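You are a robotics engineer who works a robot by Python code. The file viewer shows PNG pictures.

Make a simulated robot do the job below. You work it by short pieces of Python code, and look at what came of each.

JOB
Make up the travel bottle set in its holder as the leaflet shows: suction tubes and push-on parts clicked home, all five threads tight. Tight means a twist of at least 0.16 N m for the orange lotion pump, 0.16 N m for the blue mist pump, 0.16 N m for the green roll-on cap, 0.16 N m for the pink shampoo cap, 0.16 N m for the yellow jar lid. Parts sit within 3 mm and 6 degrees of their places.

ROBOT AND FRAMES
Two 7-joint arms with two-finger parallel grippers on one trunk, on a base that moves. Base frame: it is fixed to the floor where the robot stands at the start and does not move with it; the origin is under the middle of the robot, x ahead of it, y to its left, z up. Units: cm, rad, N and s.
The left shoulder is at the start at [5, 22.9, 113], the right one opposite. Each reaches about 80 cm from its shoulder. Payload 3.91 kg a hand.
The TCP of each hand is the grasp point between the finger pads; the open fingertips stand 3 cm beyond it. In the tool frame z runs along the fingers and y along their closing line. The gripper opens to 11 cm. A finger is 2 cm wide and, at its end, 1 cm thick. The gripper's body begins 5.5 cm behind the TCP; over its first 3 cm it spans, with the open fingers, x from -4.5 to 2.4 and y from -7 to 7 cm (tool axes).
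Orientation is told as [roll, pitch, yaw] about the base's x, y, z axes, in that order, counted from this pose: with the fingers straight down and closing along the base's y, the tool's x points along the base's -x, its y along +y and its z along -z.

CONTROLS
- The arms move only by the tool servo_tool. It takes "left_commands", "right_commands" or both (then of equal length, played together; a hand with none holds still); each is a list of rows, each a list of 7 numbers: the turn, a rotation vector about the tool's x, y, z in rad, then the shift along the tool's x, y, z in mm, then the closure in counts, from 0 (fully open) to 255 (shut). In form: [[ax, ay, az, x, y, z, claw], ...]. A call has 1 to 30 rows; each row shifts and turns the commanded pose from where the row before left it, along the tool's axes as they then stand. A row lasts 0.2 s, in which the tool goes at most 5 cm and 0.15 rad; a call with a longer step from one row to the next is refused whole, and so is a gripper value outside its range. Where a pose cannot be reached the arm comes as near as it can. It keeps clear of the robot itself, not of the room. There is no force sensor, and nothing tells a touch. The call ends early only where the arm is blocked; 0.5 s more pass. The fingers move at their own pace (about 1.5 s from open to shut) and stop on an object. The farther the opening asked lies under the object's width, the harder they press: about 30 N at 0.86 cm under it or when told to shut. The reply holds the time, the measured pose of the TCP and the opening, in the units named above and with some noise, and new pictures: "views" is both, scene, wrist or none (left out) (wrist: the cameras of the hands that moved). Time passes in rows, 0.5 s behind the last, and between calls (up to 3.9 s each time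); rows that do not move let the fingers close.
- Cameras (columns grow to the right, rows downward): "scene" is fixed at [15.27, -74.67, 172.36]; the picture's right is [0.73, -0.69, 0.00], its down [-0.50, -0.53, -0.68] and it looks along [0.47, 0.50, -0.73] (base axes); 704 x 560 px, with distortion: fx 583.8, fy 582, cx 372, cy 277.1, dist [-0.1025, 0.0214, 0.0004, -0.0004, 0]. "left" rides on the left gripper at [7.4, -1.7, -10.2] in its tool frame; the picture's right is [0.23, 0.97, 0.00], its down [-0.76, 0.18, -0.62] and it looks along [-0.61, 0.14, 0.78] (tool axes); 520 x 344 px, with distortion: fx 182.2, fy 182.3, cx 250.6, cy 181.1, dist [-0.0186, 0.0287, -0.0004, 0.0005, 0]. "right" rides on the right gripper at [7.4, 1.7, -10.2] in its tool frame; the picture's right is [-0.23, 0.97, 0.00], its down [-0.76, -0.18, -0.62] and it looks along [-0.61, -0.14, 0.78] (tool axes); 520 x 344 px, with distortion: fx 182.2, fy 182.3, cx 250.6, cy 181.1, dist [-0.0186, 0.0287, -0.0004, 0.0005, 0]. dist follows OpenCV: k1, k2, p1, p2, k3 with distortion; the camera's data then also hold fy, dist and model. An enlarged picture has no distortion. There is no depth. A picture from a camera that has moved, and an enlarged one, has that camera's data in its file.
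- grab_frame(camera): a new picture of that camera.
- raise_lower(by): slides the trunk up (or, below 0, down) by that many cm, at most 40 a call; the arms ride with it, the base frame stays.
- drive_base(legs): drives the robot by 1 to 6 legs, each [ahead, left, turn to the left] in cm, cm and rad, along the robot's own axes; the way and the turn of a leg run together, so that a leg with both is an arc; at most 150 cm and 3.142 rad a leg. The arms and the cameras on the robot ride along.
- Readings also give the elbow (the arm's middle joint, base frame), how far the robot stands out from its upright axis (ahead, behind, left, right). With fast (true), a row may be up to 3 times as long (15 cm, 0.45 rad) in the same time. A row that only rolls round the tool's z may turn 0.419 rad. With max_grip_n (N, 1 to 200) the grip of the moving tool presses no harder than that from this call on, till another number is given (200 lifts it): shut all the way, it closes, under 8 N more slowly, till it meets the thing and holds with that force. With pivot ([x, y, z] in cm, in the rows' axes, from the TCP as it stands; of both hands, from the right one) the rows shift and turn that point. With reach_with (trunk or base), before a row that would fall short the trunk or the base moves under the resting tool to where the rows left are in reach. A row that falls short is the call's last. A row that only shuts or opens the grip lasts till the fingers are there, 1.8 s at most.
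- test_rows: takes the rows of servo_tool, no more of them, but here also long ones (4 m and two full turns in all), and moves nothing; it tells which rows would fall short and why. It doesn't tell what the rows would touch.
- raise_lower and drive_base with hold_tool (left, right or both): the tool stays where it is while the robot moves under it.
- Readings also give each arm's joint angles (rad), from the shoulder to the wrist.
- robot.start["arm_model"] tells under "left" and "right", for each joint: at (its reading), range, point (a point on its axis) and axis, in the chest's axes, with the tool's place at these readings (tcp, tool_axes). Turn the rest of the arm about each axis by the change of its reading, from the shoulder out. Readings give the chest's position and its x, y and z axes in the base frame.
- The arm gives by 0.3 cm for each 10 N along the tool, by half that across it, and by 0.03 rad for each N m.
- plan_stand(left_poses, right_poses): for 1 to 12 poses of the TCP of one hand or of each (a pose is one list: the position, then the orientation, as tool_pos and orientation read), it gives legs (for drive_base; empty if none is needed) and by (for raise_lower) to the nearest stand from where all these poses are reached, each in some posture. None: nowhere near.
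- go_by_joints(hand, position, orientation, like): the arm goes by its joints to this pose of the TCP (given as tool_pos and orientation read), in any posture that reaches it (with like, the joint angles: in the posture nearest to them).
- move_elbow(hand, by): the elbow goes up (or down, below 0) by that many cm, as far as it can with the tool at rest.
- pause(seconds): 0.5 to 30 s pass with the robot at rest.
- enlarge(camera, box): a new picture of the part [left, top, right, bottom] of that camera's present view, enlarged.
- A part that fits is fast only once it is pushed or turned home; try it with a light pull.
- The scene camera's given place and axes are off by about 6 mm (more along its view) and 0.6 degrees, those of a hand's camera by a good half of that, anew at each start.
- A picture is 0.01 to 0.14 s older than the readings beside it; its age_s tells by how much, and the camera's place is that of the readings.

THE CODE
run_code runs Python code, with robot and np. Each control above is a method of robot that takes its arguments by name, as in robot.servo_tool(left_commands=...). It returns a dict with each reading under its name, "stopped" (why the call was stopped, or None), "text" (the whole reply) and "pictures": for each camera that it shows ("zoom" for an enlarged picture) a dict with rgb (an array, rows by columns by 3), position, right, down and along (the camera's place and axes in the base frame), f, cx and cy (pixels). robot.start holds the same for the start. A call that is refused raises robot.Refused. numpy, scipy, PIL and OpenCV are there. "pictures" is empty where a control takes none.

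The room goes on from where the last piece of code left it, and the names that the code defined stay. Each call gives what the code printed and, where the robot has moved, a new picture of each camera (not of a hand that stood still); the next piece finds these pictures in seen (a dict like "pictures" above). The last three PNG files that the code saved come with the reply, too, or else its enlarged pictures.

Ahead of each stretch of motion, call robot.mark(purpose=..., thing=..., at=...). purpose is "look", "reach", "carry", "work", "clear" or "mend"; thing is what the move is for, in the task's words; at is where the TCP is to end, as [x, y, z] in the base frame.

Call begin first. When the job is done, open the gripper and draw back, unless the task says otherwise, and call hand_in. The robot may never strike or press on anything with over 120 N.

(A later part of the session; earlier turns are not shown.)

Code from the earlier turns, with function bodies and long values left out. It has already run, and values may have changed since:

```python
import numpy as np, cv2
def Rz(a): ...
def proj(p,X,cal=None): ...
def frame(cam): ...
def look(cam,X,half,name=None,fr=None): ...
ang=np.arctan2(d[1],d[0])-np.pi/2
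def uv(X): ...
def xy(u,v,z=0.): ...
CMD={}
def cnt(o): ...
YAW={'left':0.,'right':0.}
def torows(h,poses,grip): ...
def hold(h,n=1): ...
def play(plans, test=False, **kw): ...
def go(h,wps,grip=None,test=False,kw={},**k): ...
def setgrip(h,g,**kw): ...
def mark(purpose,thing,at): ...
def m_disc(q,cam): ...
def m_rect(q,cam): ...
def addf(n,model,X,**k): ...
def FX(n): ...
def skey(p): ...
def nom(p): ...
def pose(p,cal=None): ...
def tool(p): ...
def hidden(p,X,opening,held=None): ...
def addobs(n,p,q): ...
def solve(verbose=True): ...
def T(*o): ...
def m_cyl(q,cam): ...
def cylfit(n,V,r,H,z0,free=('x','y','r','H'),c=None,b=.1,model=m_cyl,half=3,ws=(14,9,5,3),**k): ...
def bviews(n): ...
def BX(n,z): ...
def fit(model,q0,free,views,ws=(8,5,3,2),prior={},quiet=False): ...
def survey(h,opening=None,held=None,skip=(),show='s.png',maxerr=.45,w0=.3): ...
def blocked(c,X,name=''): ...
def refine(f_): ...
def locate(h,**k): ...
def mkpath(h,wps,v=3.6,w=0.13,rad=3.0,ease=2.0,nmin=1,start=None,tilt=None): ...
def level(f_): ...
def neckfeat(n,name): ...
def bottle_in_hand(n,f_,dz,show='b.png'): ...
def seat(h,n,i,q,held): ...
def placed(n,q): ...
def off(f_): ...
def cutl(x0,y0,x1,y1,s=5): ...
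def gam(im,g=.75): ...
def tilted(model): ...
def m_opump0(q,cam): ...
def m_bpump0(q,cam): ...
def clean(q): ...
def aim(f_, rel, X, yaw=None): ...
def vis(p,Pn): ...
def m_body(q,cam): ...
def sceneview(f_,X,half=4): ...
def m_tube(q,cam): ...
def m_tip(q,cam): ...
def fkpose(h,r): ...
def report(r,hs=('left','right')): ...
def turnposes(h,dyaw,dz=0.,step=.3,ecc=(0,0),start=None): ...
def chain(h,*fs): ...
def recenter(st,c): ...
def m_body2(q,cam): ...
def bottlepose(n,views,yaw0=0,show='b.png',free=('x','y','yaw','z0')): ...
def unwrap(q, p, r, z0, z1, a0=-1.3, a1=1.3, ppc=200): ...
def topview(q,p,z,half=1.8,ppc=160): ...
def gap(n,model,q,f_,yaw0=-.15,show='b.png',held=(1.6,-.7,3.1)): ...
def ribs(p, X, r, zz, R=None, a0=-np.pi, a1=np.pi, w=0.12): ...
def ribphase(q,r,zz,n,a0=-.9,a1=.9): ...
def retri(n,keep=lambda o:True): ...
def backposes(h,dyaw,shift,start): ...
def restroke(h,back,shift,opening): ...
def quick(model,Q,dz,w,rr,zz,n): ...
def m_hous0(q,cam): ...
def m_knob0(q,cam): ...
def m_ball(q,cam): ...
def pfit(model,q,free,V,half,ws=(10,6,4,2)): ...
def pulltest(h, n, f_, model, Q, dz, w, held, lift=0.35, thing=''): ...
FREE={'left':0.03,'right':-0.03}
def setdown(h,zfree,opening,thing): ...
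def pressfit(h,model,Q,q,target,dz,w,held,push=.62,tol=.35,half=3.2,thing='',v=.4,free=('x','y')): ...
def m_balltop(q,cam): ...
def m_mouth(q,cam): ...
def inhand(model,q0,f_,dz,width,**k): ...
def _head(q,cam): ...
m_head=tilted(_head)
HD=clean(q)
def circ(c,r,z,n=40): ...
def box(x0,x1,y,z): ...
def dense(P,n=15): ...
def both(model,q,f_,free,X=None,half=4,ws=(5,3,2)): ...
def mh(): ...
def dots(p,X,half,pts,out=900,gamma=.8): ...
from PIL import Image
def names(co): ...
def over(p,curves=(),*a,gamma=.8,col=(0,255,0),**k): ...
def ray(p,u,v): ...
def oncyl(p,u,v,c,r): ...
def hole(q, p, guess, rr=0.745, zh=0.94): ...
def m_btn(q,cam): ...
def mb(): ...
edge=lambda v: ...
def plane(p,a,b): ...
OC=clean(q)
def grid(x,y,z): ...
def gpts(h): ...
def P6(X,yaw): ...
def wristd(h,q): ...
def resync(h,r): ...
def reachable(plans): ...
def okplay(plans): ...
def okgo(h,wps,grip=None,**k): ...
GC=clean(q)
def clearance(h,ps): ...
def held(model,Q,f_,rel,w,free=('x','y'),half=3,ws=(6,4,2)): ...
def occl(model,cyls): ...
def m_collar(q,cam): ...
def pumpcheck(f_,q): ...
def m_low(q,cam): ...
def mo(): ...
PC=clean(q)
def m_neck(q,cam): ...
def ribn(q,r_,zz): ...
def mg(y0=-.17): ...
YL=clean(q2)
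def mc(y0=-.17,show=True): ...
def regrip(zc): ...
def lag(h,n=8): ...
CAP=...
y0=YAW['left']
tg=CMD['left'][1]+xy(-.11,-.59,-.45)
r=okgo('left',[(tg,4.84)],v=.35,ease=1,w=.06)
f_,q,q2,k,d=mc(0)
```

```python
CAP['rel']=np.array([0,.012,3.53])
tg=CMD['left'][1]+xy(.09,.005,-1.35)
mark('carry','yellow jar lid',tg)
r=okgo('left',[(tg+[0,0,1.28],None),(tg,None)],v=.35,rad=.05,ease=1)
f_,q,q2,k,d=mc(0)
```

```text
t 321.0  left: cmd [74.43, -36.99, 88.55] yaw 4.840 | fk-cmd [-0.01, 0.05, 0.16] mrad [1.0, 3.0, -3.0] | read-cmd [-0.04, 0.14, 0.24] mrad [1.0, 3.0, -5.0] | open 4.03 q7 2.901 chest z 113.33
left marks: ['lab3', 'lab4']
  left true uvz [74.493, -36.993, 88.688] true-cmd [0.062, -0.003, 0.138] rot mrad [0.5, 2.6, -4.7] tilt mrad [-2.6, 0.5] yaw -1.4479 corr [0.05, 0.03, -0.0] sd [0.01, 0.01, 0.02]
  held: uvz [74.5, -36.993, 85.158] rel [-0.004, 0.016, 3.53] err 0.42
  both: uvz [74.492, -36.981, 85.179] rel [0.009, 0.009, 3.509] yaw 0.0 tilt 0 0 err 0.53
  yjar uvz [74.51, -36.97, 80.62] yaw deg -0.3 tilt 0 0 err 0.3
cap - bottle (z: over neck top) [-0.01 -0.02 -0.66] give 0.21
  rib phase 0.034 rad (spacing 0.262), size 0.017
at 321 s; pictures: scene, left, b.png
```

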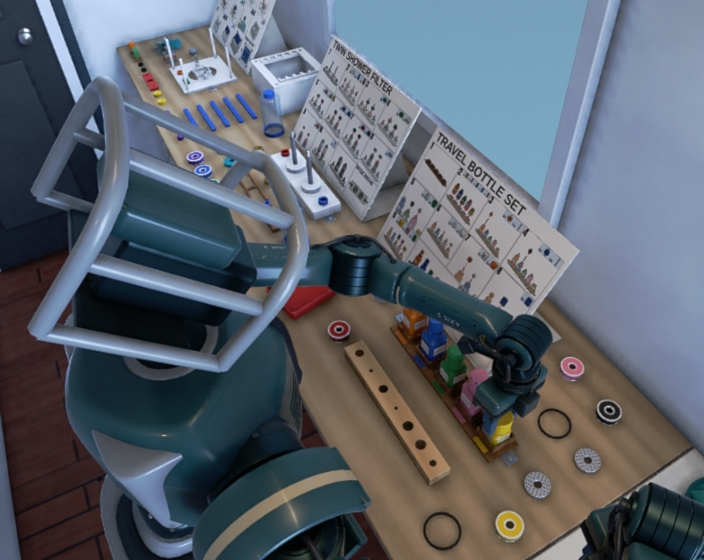

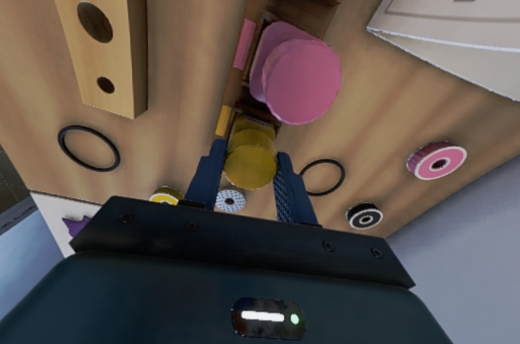

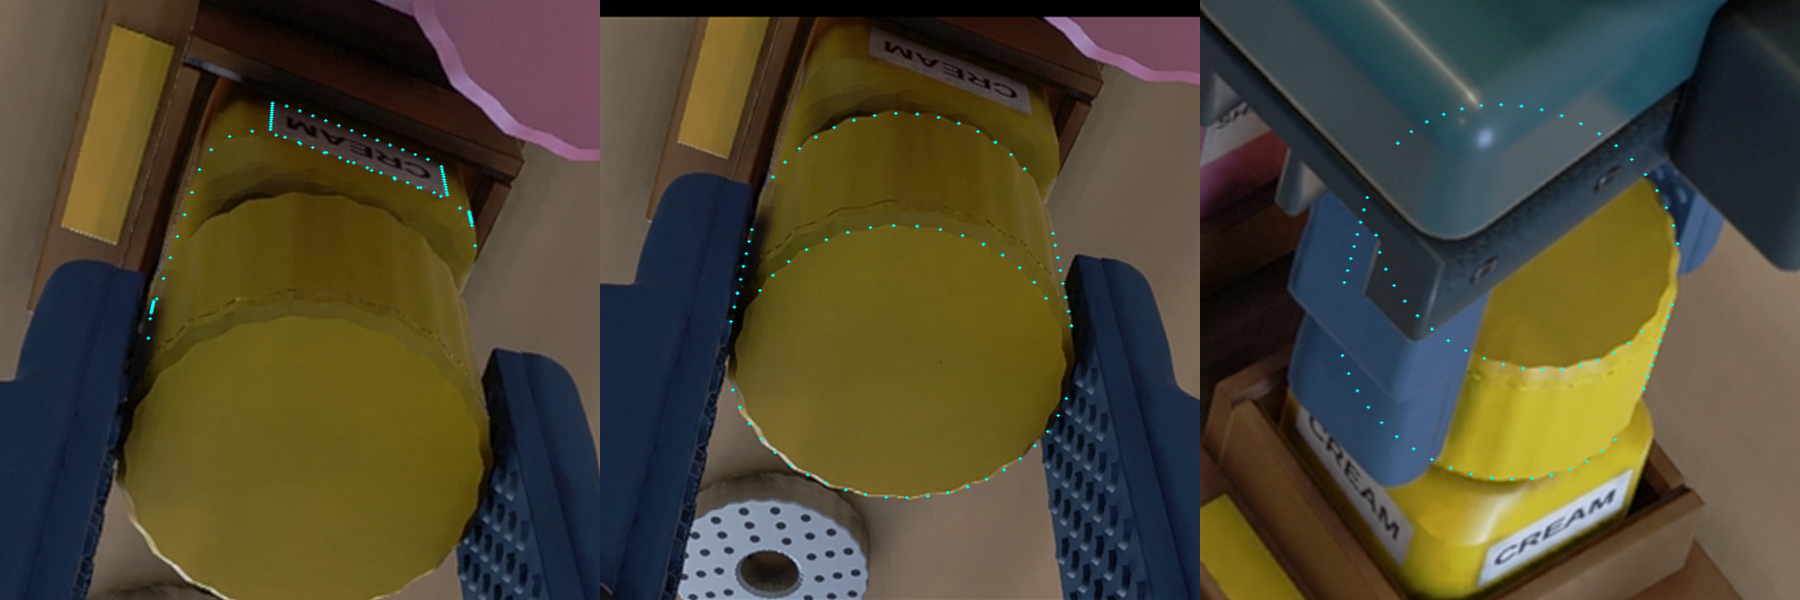

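```python
mark('work','yellow jar lid: screw on',CMD['left'][1]-[0,0,.33])
ps=turnposes('left',-5.82,-.33,step=.3,ecc=(0,0))
ps=[(R_,t_+xy(-.05,-.02)*min(1,(i+1)/6),y_) for i,(R_,t_,y_) in enumerate(ps)]
r=okplay({'left':(ps,255)})
print(r['left_joint angles'],'elbow',uv(r['left_elbow']).round(1))
f_,q,q2,k,d=mc(-.12)
```

```text
t 325.4  left: cmd [74.38, -37.01, 88.22] yaw -0.980 | fk-cmd [0.0, 0.04, 0.24] mrad [-4.0, -3.0, 6.0] | read-cmd [-0.17, 0.01, 0.25] mrad [-2.0, -2.0, 6.0] | open 4.03 q7 -2.857 chest z 113.37
[1.461, -0.197, -1.628, 1.115, -1.653, 1.487, -2.857] elbow [ 63.   -9.1 110.1]
left marks: ['ysp', 'lab3', 'lab4', 'oring']
  left true uvz [74.433, -37.041, 88.431] true-cmd [0.052, -0.032, 0.211] rot mrad [-4.3, -0.8, 3.1] tilt mrad [0.8, -4.3] yaw -0.9769 corr [0.08, -0.07, -0.01] sd [0.02, 0.01, 0.02]
  held: uvz [74.446, -37.042, 84.901] rel [0.007, 0.017, 3.53] err 0.43
  both: uvz [74.436, -37.035, 84.917] rel [0.018, 0.011, 3.514] yaw 0.0 tilt 0 0 err 0.44
  yjar uvz [74.43, -37.03, 80.67] yaw deg -3.7 tilt 0 0 err 0.39
cap - bottle (z: over neck top) [ 0.02 -0.02 -0.92] give 0.28
  rib phase 0.034 rad (spacing 0.262), size 0.017
at 325 s; pictures: scene, left, b.png
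```

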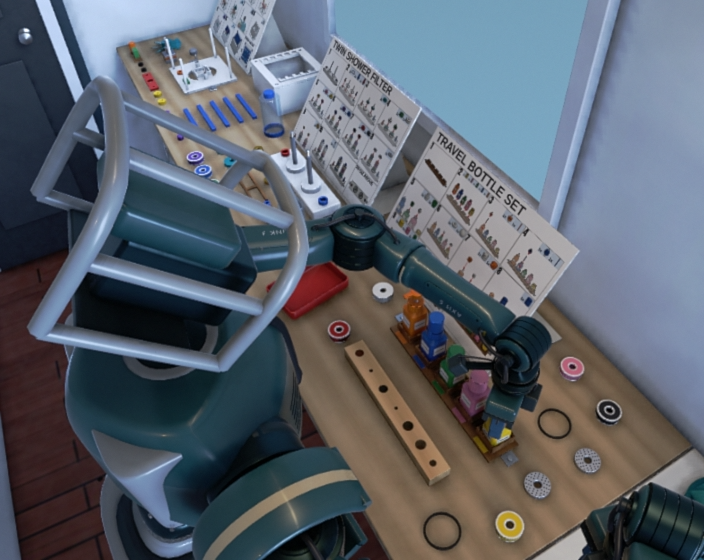

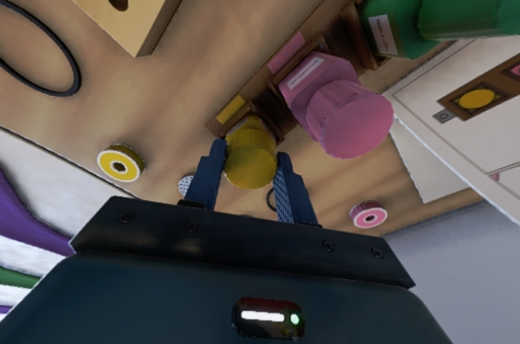

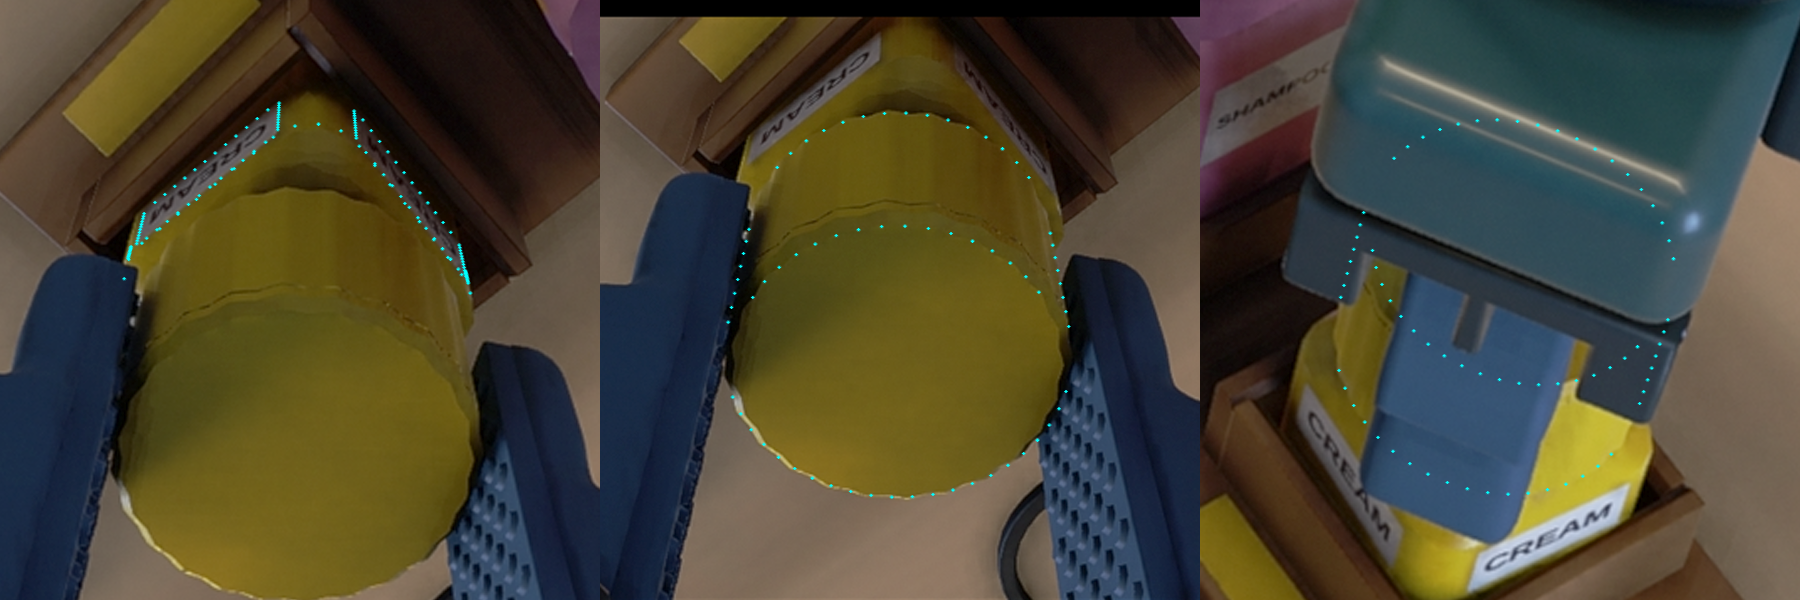

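```python
mark('work','yellow jar lid: screw tight',CMD['left'][1]-[0,0,.05])
ps,g=chain('left',(None,cnt(5.1)),(lambda s:backposes('left',5.76,xy(0,0,.25),s),cnt(5.1)),(None,255))
r=okplay({'left':(ps,g)})
f_,q=regrip(84.9)
ps=turnposes('left',-5.8,-.32,step=.3,ecc=(CAP['rel'][0]*.7,0))
r=okplay({'left':(ps,255)})
f_,q,q2,k,d=mc(-.15)
```

```text
t 330.2  left: cmd [74.38, -37.01, 88.47] yaw 4.780 | fk-cmd [0.02, 0.04, -0.19] mrad [1.0, 3.0, -1.0] | read-cmd [0.01, 0.03, 0.02] mrad [-0.0, 4.0, -3.0] | open 3.99 q7 2.85 chest z 113.23
left marks: ['ksp', 'lab3', 'lab4', 'oring']
  left true uvz [74.469, -36.973, 88.307] true-cmd [0.088, 0.036, -0.163] rot mrad [1.1, 1.7, -3.6] tilt mrad [-1.6, 1.1] yaw -1.5068 corr [-0.07, -0.05, 0.02] sd [0.01, 0.01, 0.02]
  held: uvz [74.489, -37.075, 84.9] rel [-0.107, 0.019, 3.407] err 0.52
  rib phase 0.038 rad (spacing 0.262), size 0.018
t 334.6  left: cmd [74.35, -37.02, 88.15] yaw -1.020 | fk-cmd [-0.02, 0.04, -0.11] mrad [2.0, -1.0, 2.0] | read-cmd [0.01, 0.0, -0.01] mrad [1.0, -0.0, -1.0] | open 3.99 q7 -2.902 chest z 113.24
left marks: ['lab3', 'lab4', 'oring']
  left true uvz [74.412, -36.939, 88.017] true-cmd [0.066, 0.081, -0.133] rot mrad [-0.9, 1.5, -1.7] tilt mrad [-1.5, -0.9] yaw -1.0217 corr [0.11, -0.16, 0.06] sd [0.02, 0.01, 0.02]
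  held: uvz [74.466, -37.022, 84.611] rel [-0.099, 0.008, 3.407] err 0.39
  both: uvz [74.447, -37.005, 84.656] rel [-0.075, 0.0, 3.361] yaw 0.0 tilt 0 0 err 0.32
  yjar uvz [74.42, -36.99, 80.7] yaw deg -9.3 tilt 0 0 err 0.3
cap - bottle (z: over neck top) [ 0.04 -0.04 -1.21] give -0.06
  rib phase 0.028 rad (spacing 0.262), size 0.018
at 335 s; pictures: scene, left, b.png
```

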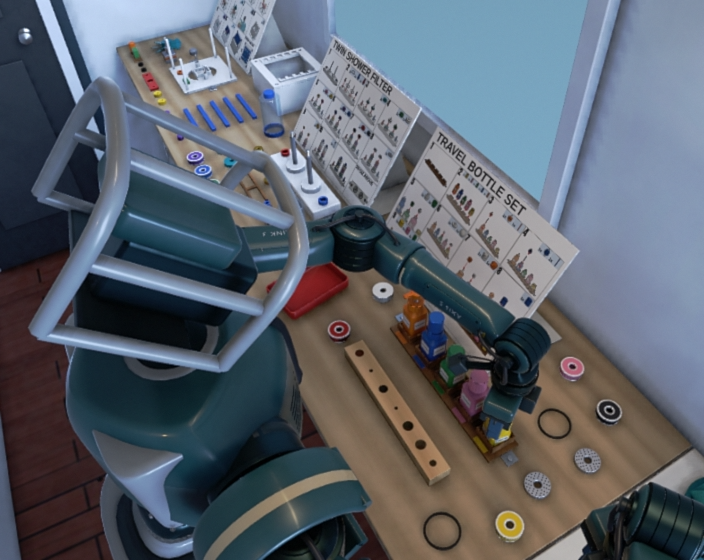

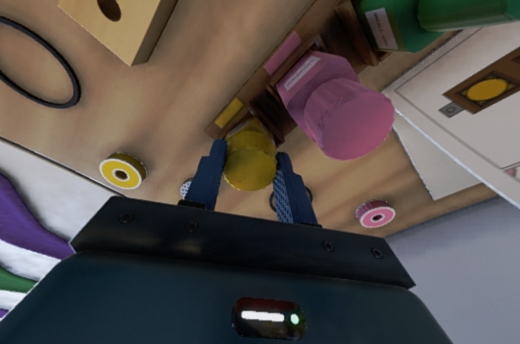

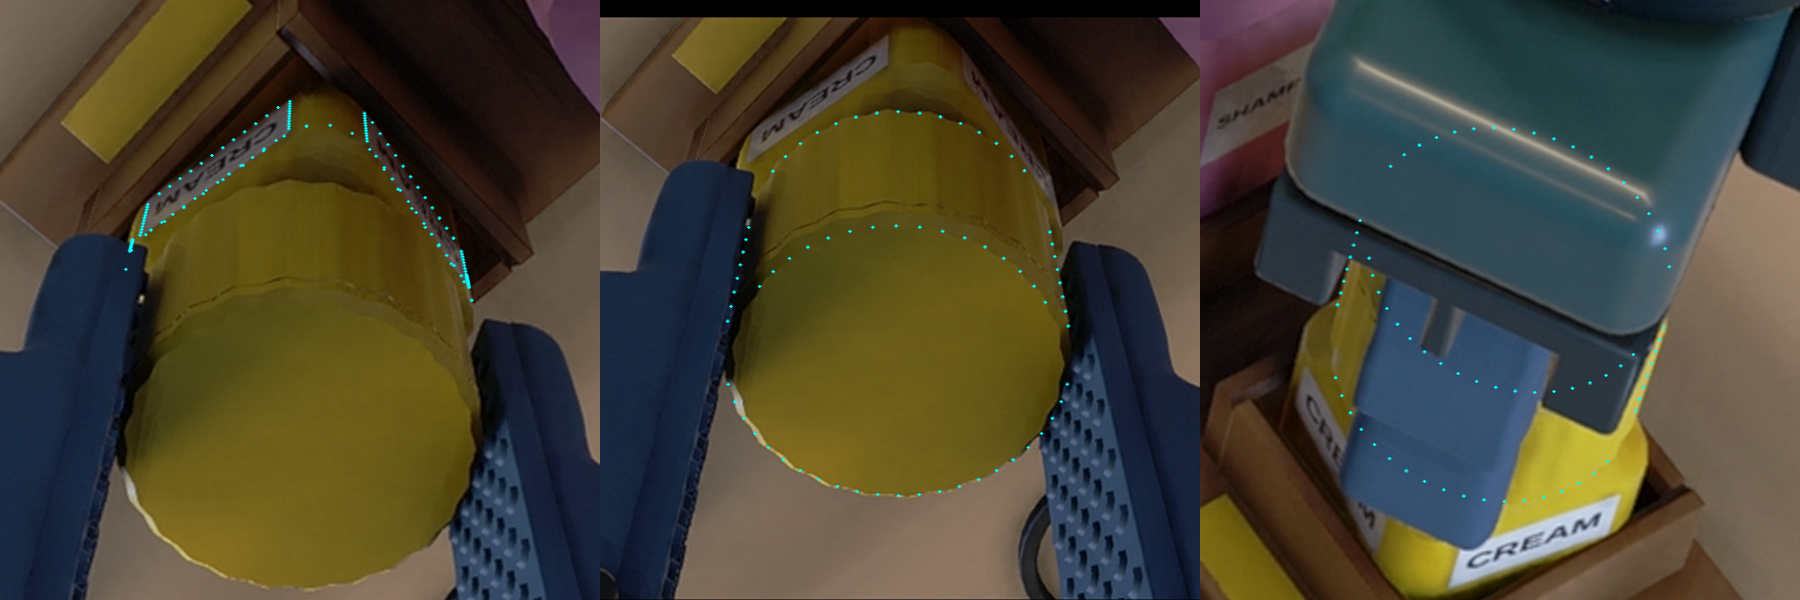

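```python
ps,g=chain('left',(None,cnt(5.1)),(lambda s:backposes('left',2.87,xy(.03,-.03,.05),s),cnt(5.1)),(None,255))
r=okplay({'left':(ps,g)})
f_,q=regrip(84.63)
e=(CAP['rel'][0]*.7,0)
ps,g=chain('left',(lambda s:turnposes('left',-1.25,-.09,step=.21,ecc=e,start=s),255),(lambda s:turnposes('left',-.3,-.02,step=.1,ecc=e,start=s),255))
r=okplay({'left':(ps,g)})
f_,q,q2,k,d=mc(-.15)
```

```text
t 338.0  left: cmd [74.38, -37.05, 88.2] yaw 1.850 | fk-cmd [-0.0, -0.0, -0.19] mrad [-1.0, 5.0, 3.0] | read-cmd [0.04, 0.09, -0.11] mrad [-5.0, 5.0, 2.0] | open 4.01 q7 -0.044 chest z 113.38
left marks: ['ysp']
  left true uvz [74.411, -37.107, 87.957] true-cmd [0.034, -0.057, -0.243] rot mrad [-3.3, 4.1, 0.7] tilt mrad [-4.1, -3.3] yaw 1.8507 corr [0.01, -0.09, 0.02] sd [0.06, 0.03, 0.08]
  held: uvz [74.386, -37.06, 84.63] rel [-0.06, -0.005, 3.327] err 0.49
  rib phase 0.048 rad (spacing 0.262), size 0.017
t 340.2  left: cmd [74.33, -37.02, 88.09] yaw 0.300 | fk-cmd [0.02, -0.05, -0.16] mrad [1.0, 1.0, 5.0] | read-cmd [0.05, -0.1, -0.08] mrad [1.0, 3.0, 6.0] | open 4.01 q7 -1.581 chest z 113.38
left marks: ['sieve2', 'lab0', 'lab1', 'lab2', 'lab3', 'lab4']
  left true uvz [74.35, -37.07, 87.922] true-cmd [0.025, -0.048, -0.168] rot mrad [0.8, 2.3, 4.5] tilt mrad [-2.3, 0.8] yaw 0.3045 corr [0.06, -0.25, 0.01] sd [0.01, 0.01, 0.01]
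  held: uvz [74.438, -37.024, 84.595] rel [-0.104, 0.012, 3.327] err 0.62
  both: uvz [74.451, -37.013, 84.573] rel [-0.12, 0.02, 3.349] yaw 0.0 tilt 0 0 err 0.5
  yjar uvz [74.37, -37.07, 80.8] yaw deg -10.5 tilt 0 0 err 0.33
cap - bottle (z: over neck top) [ 0.07  0.05 -1.23] give -0.09
  rib phase -0.058 rad (spacing 0.262), size 0.018
at 340 s; pictures: scene, left, b.png
```

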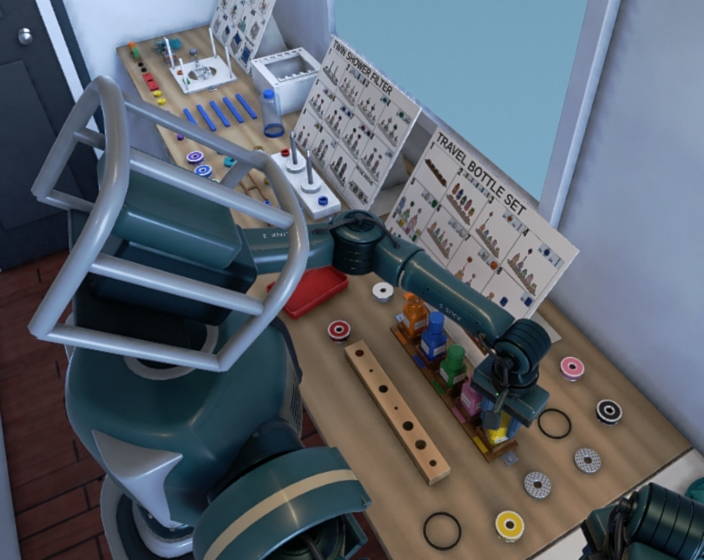

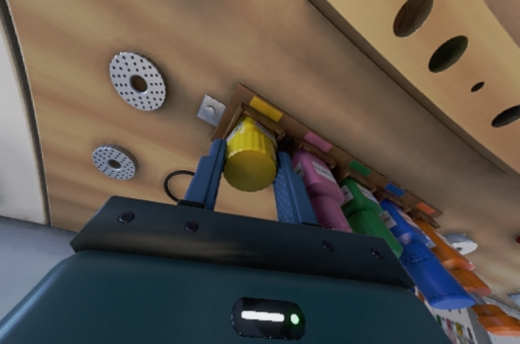

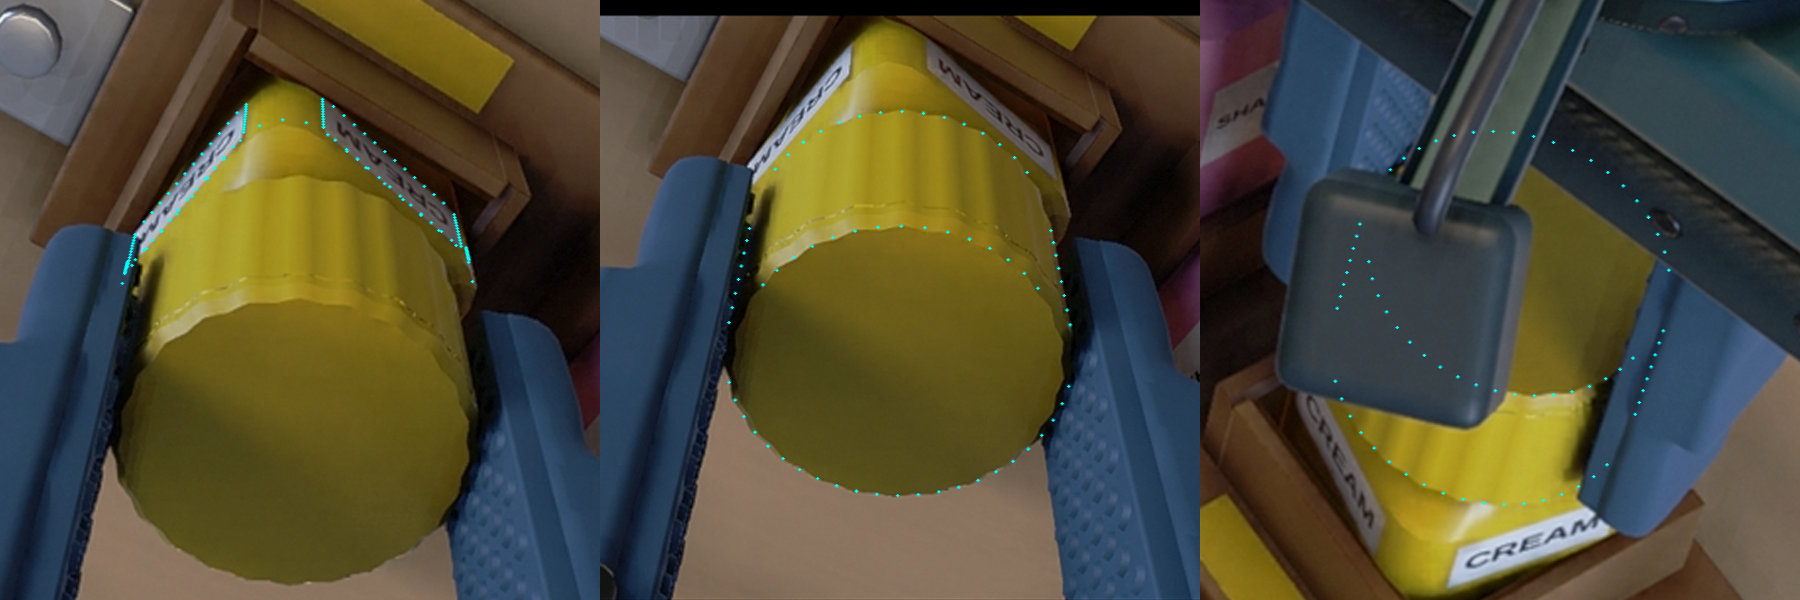

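```python
CAP['rel']=q2['_rel']
ps=turnposes('left',-.12,0,step=.04,ecc=(CAP['rel'][0],0))
r=okplay({'left':(ps,255)})
f_,q,q2,k,d=mc(-.17)
```

```text
t 341.1  left: cmd [74.32, -37.01, 88.09] yaw 0.180 | fk-cmd [-0.0, 0.0, -0.16] mrad [2.0, 3.0, 15.0] | read-cmd [0.04, -0.11, -0.08] mrad [3.0, 2.0, 15.0] | open 3.99 q7 -1.691 chest z 113.38
left marks: ['sieve1', 'sieve2', 'lab0', 'lab1', 'lab2', 'lab3', 'lab4']
  left true uvz [74.336, -37.053, 87.917] true-cmd [0.014, -0.044, -0.173] rot mrad [0.6, 2.9, 14.3] tilt mrad [-2.9, 0.6] yaw 0.1943 corr [-0.02, -0.0, 0.01] sd [0.01, 0.0, 0.01]
  held: uvz [74.452, -37.009, 84.568] rel [-0.131, 0.016, 3.349] err 0.53
  both: uvz [74.462, -37.002, 84.548] rel [-0.142, 0.021, 3.368] yaw 0.0 tilt 0 0 err 0.47
  yjar uvz [74.38, -37.06, 80.78] yaw deg -10.6 tilt 0 0 err 0.32
cap - bottle (z: over neck top) [ 0.08  0.05 -1.25] give -0.1
  rib phase 0.054 rad (spacing 0.262), size 0.018
at 341 s; pictures: scene, left, b.png
```

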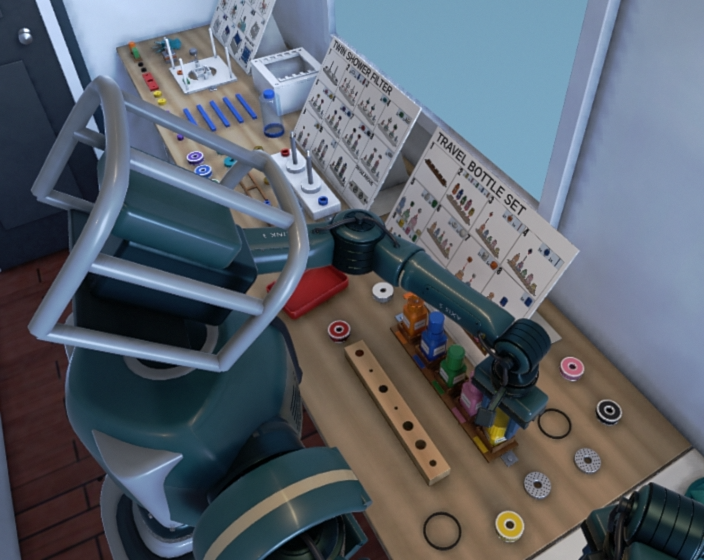

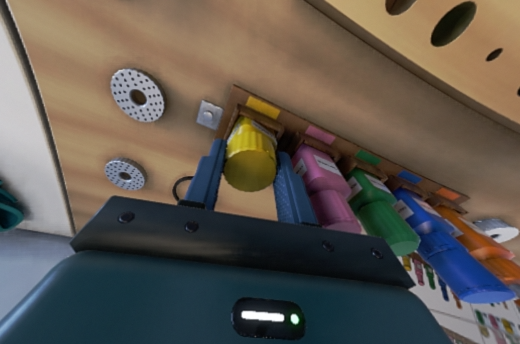

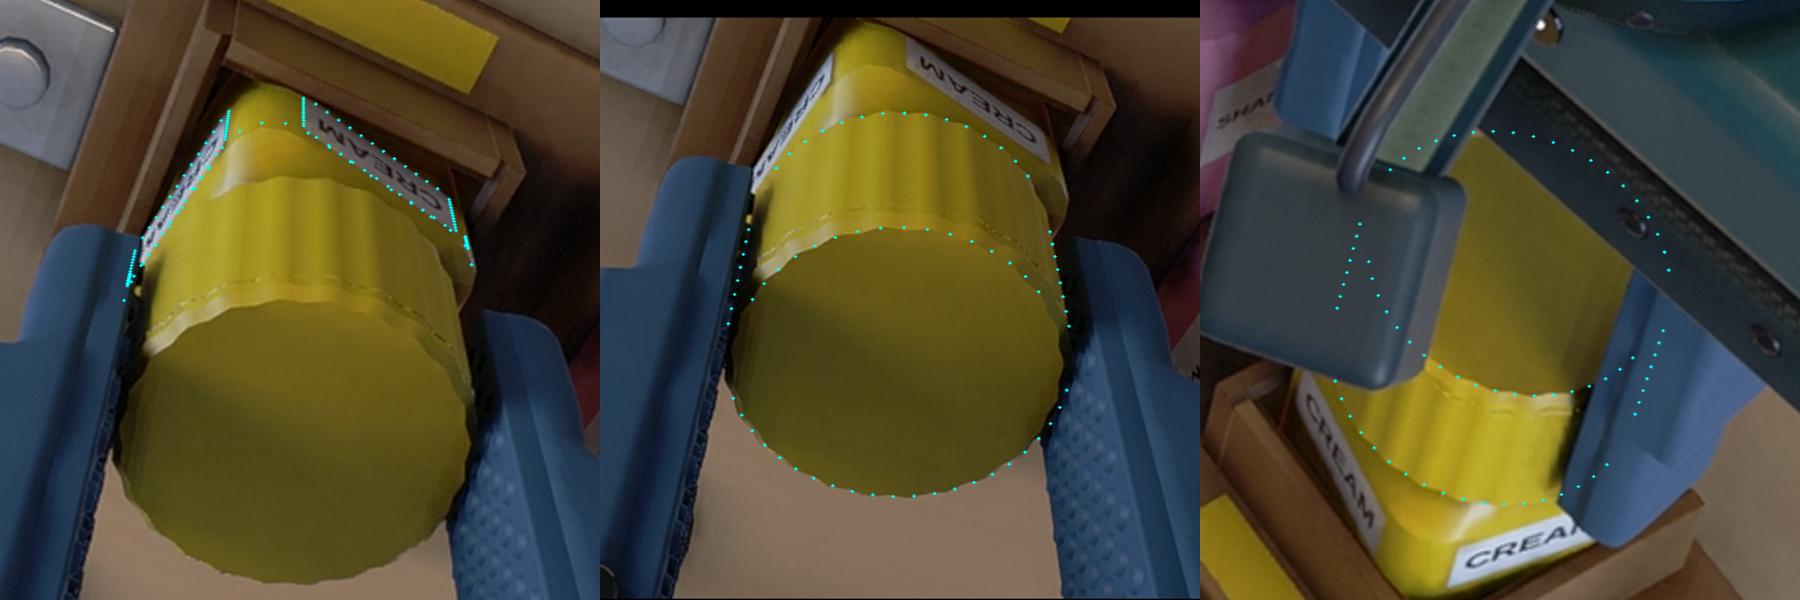

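```python
mark('work','yellow jar: turn it square',CMD['left'][1]-[0,0,.12])
ps=turnposes('left',.2,-.12,step=.1,ecc=(CAP['rel'][0],0))
r=okplay({'left':(ps,255)})
f_,q,q2,k,d=mc(0)
```

```text
t 342.1  left: cmd [74.33, -37.03, 87.97] yaw 0.380 | fk-cmd [-0.03, -0.05, -0.03] mrad [-1.0, 1.0, -1.0] | read-cmd [0.01, -0.12, 0.03] mrad [-1.0, 2.0, -2.0] | open 3.96 q7 -1.506 chest z 113.38
left marks: ['sieve2', 'lab0', 'lab1', 'lab2', 'lab3', 'lab4']
  left true uvz [74.317, -37.097, 87.909] true-cmd [-0.012, -0.066, -0.061] rot mrad [-0.8, 0.5, -3.3] tilt mrad [-0.5, -0.8] yaw 0.3767 corr [-0.0, -0.02, 0.08] sd [0.01, 0.01, 0.01]
  held: uvz [74.426, -37.036, 84.56] rel [-0.127, 0.018, 3.349] err 0.33
  both: uvz [74.429, -37.033, 84.552] rel [-0.131, 0.021, 3.356] yaw 0.0 tilt 0 0 err 0.35
  yjar uvz [74.36, -37.1, 80.78] yaw deg -0.3 tilt 0 0 err 0.31
cap - bottle (z: over neck top) [ 0.06  0.06 -1.26] give 0.01
  rib phase 0.052 rad (spacing 0.262), size 0.018
at 342 s; pictures: scene, left, b.png
```

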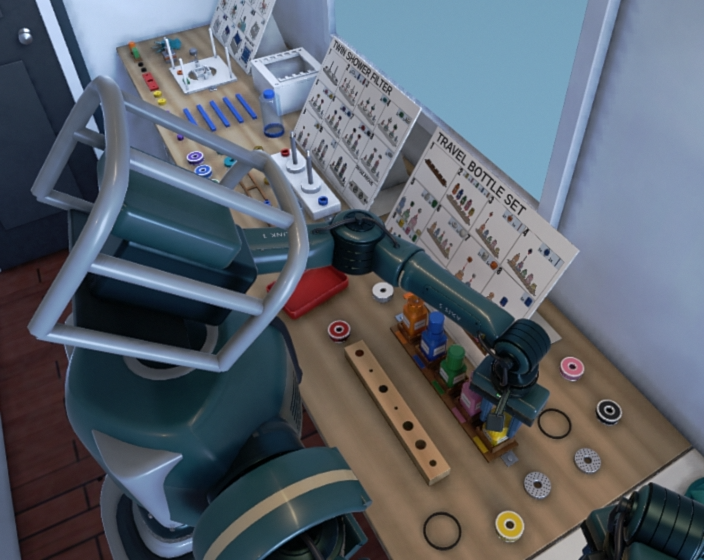

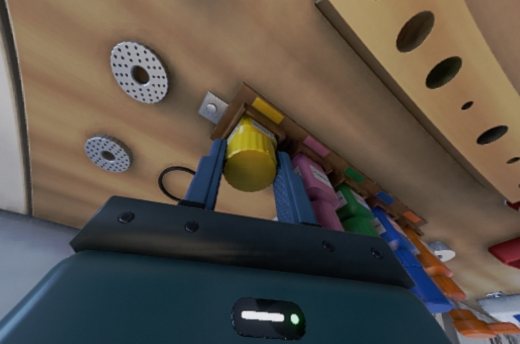

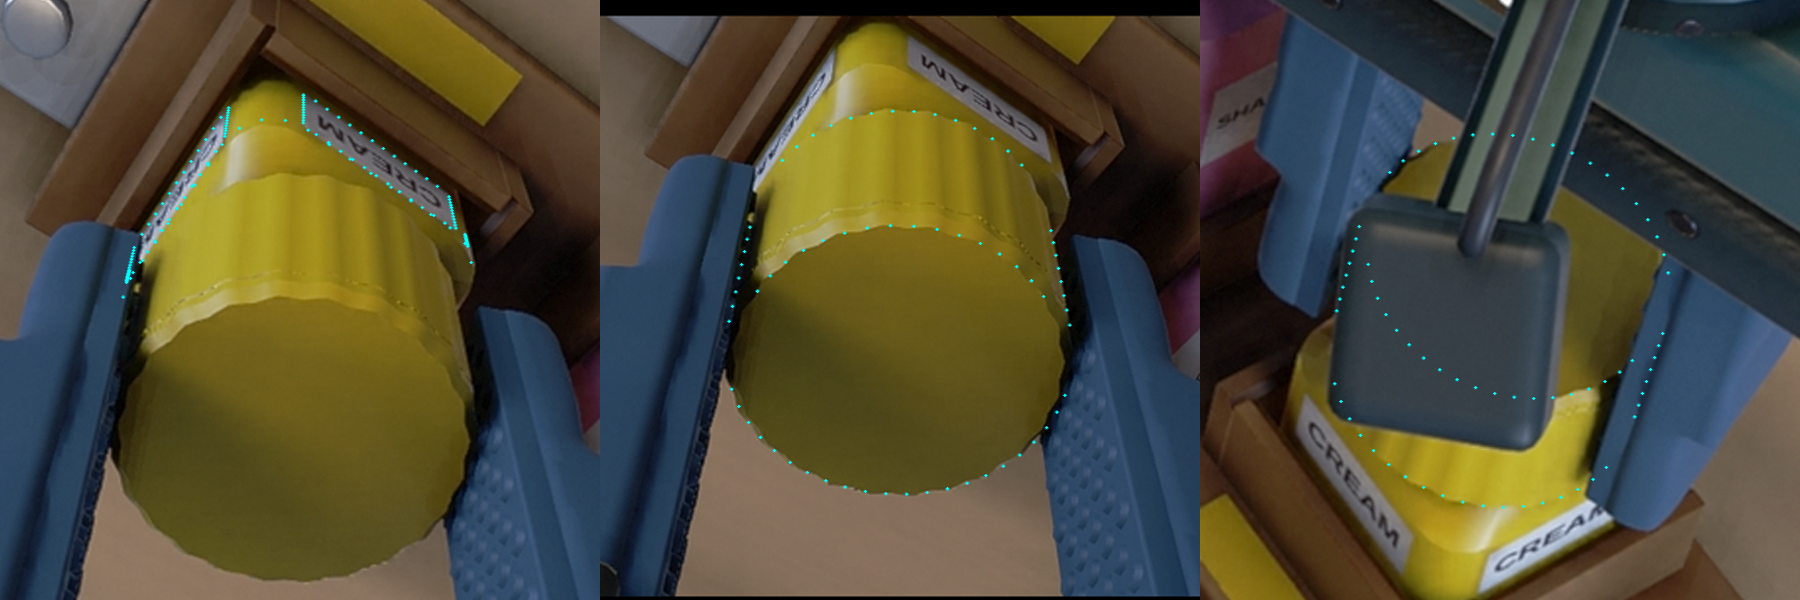

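```python
t0=CMD['left'][1];pk=xy(63,-12,104)
mark('clear','yellow jar lid',pk)
ps=mkpath('left',[(np.r_[t0[:2],99.5],None),(pk,.2)],rad=3,v=3.6);ps=[(*CMD['left'],YAW['left'])]*2+ps
r=okplay({'left':(ps,[cnt(5.2)]*7+[cnt(6.5)]*(len(ps)-7))})
f_=locate('left',held=None,show=None)
ims=[]
for i,n in enumerate(['obottle','bbottle','gbottle','pbottle','yjar']):
    X=xy(74.45,[-10.6,-17.22,-23.82,-30.45,-37.04][i],85.5)
    ph=look('left',X,6,fr=f_);ph['hide']=(6.5,None);nom(ph);s=sceneview(f_,X,6)
    k=bottlepose(n,[ph,s],0,show=None,free=('x','y','yaw','z0','tx','ty'))
pz=look('scene',xy(74.45,-23.8,86),17);nom(pz)
Image.fromarray(cv2.resize(gam(pz['rgb']),None,fx=2,fy=2,interpolation=cv2.INTER_CUBIC)).save('a.png')
pl=look('left',xy(74.45,-23.8,86),17,fr=f_);nom(pl)
Image.fromarray(cv2.resize(gam(pl['rgb']),None,fx=2.6,fy=2.6,interpolation=cv2.INTER_CUBIC)).save('b.png')
co=xy(74.41,-10.6,91.17);p0=look('left',co,4,fr=f_);nom(p0);p0['hide']=(6.5,None);s=sceneview(f_,co,4)
h0=fit(m_head,dict(HD,x=co[0],y=co[1],z0=co[2],yaw=ang+np.pi),['x','y','z0','yaw'],[p0,s],ws=(10,6,4,2),quiet=True);print('orange head',uv([h0['x'],h0['y'],h0['z0']]).round(2),np.degrees(h0['yaw']-ang))
```

```text
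t 345.7  left: cmd [63.0, -12.0, 104.0] yaw 0.200 | fk-cmd [0.09, -0.02, -0.18] mrad [-2.0, 1.0, -0.0] | read-cmd [-0.0, 0.06, -0.14] mrad [-3.0, 4.0, 1.0] | open 6.47 q7 -1.513 chest z 113.36
left marks: ['redsp', 'lab0', 'lab1', 'lab2', 'lab3', 'lab4']
  left true uvz [63.089, -12.015, 103.793] true-cmd [0.089, -0.015, -0.207] rot mrad [-1.1, 4.3, -0.4] tilt mrad [-4.3, -1.1] yaw 0.1996 corr [-0.04, -0.08, 0.12] sd [0.03, 0.02, 0.02]
  obottle uvz [74.41, -10.57, 80.68] yaw deg -0.5 tilt 0.001 0.003 err 0.16
  bbottle uvz [74.46, -17.24, 80.69] yaw deg -0.1 tilt -0.001 0.004 err 0.1
  gbottle uvz [74.41, -23.81, 80.68] yaw deg -0.7 tilt 0.002 0.001 err 0.12
  pbottle uvz [74.4, -30.45, 80.66] yaw deg -0.2 tilt 0.0 0.002 err 0.13
  yjar uvz [74.42, -37.1, 80.66] yaw deg -0.4 tilt -0.01 0.003 err 0.32
orange head [ 74.44 -10.57  91.11] 178.82737250755207
at 346 s; pictures: scene, left, a.png, b.png
```

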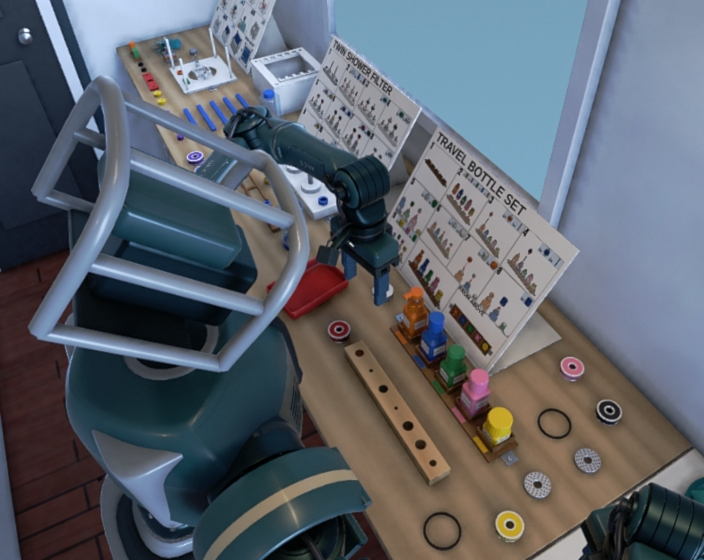

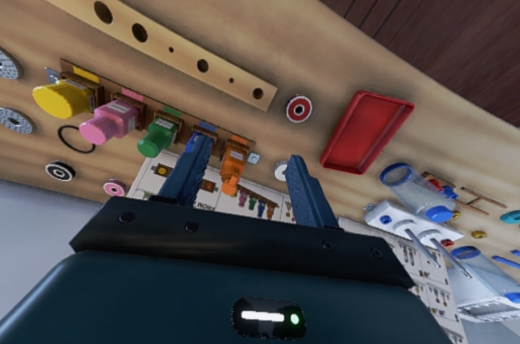

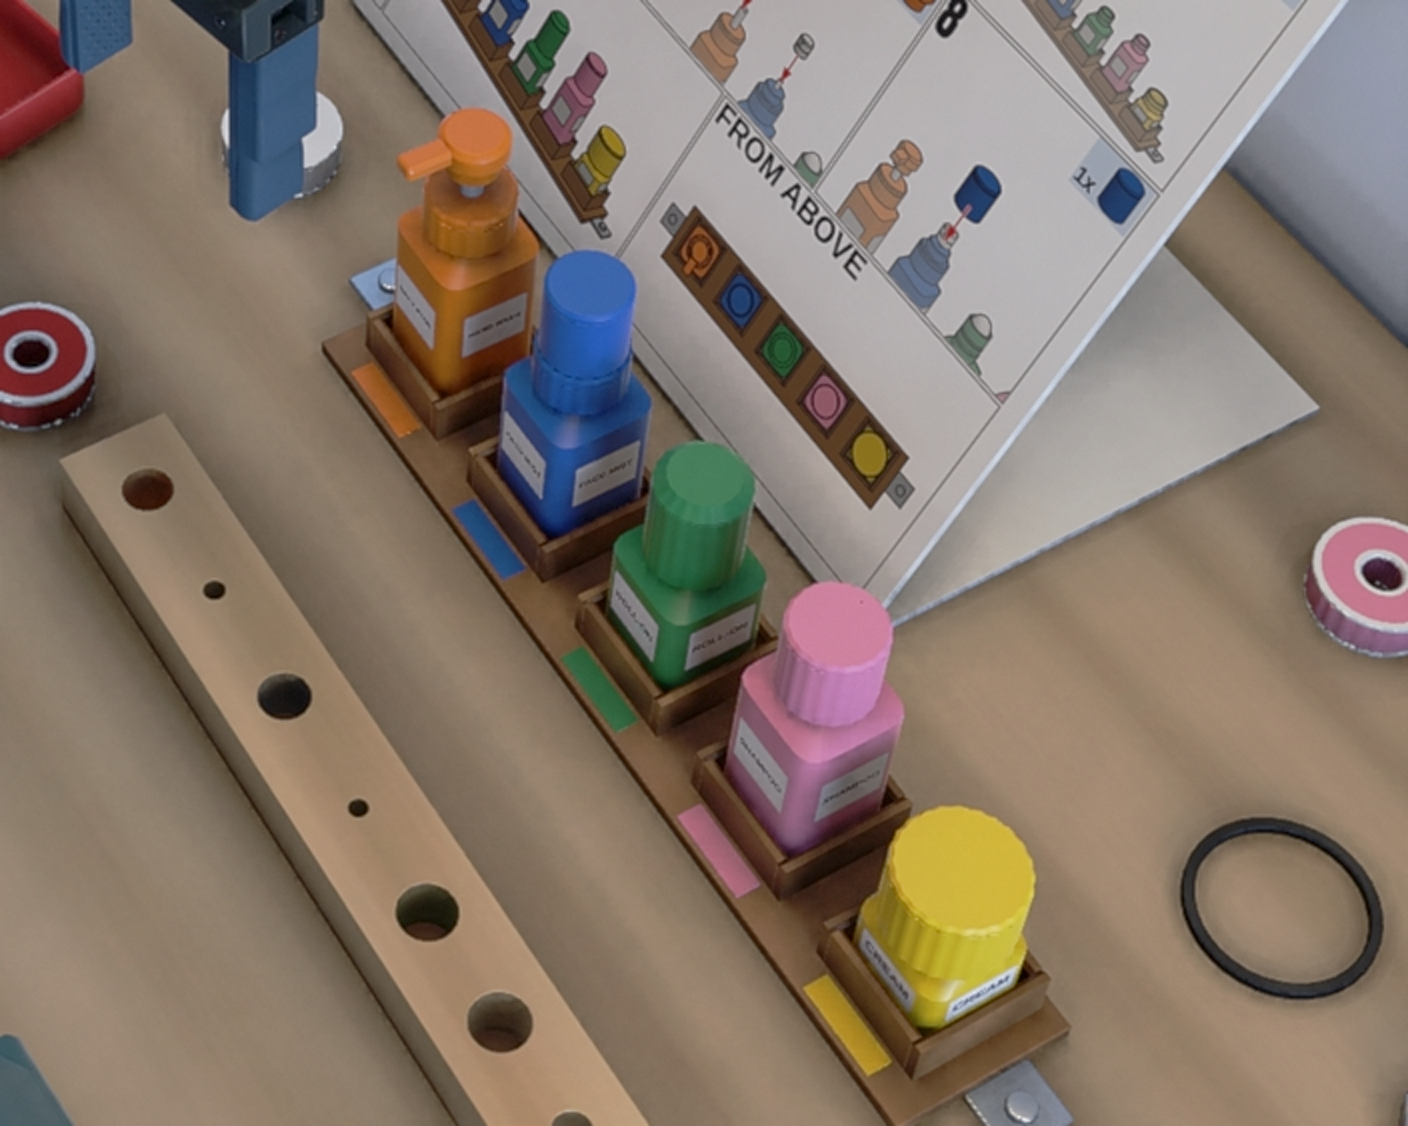

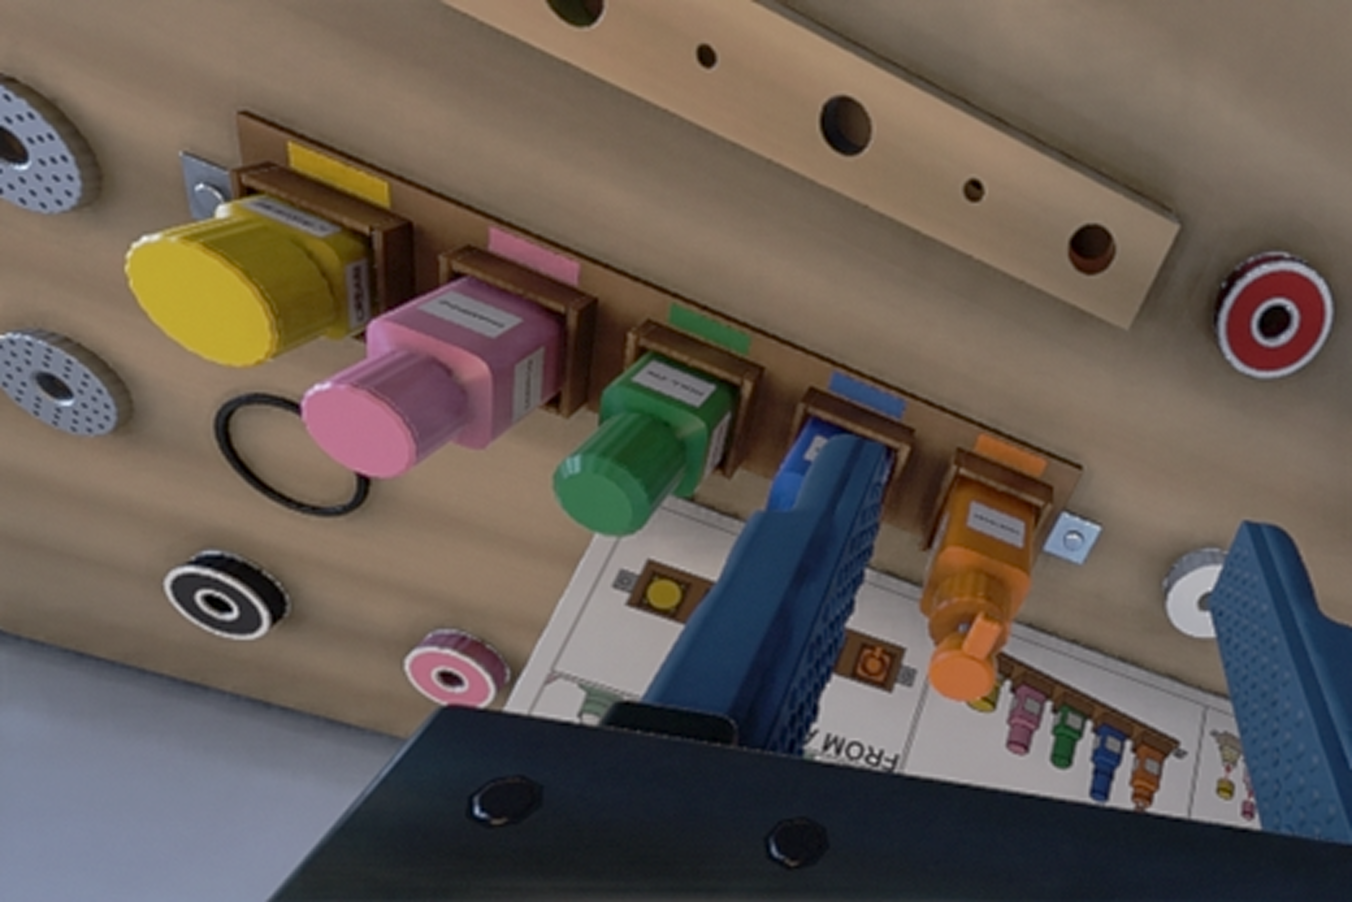

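```python
mt=tilted(m_cyl)
for n,Q,v,z in(('overcap',OC,-17.24,89.22),('green',GC,-23.81,86.37),('pink',PC,-30.45,88.05),('yellow',YL,-37.05,84.55)):
    X=xy(74.43,v,z);ph=look('left',X+[0,0,1.5],4,fr=f_);ph['hide']=(6.5,None);nom(ph);s=sceneview(f_,X+[0,0,1.5],4)
    fr_=['x','y','z0','tx','ty'] if n!='overcap' else ['z0']
    q=fit(mt,dict(clean(Q),x=X[0],y=X[1],z0=X[2],tx=0,ty=0),fr_,[ph,s] if n!='overcap' else [s],ws=(6,4,2),quiet=True)
    print(n,uv([q['x'],q['y'],q['z0']]).round(2),'tilt deg',np.degrees([q['tx'],q['ty']]).round(1),'err',round(q['_err'],2))
fs=frame('scene');a0=robot.start['pictures']['scene']['rgb'];a1=fs['rgb']
Image.fromarray(cv2.resize(np.hstack([a0[:,100:],a1[:,100:]]),None,fx=1.5,fy=1.5,interpolation=cv2.INTER_CUBIC)).save('a.png')
pl=look('left',xy(64,36,82),18,fr=f_);nom(pl)
Image.fromarray(cv2.resize(gam(pl['rgb']),None,fx=2,fy=2,interpolation=cv2.INTER_CUBIC)).save('b.png')
print('glass base seen at',proj(pl,np.array([xy(64.7,25.05,80.5),xy(63,37.1,84.1),xy(63,32.6,84.1),xy(67.9,49,81)])).round(0)*2)
```

```text
overcap [ 74.43 -17.24  89.34] tilt deg [0. 0.] err 0.45
green [ 74.42 -23.82  86.36] tilt deg [ 0.1 -0.1] err 0.32
pink [ 74.39 -30.45  88.02] tilt deg [-0.   0.5] err 0.38
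yellow [ 74.41 -37.05  84.61] tilt deg [-0.   0.3] err 0.39
glass base seen at [[518. 266.]
 [764. 366.]
 [704. 338.]
 [760. 446.]]
at 346 s; pictures: a.png, b.png
```

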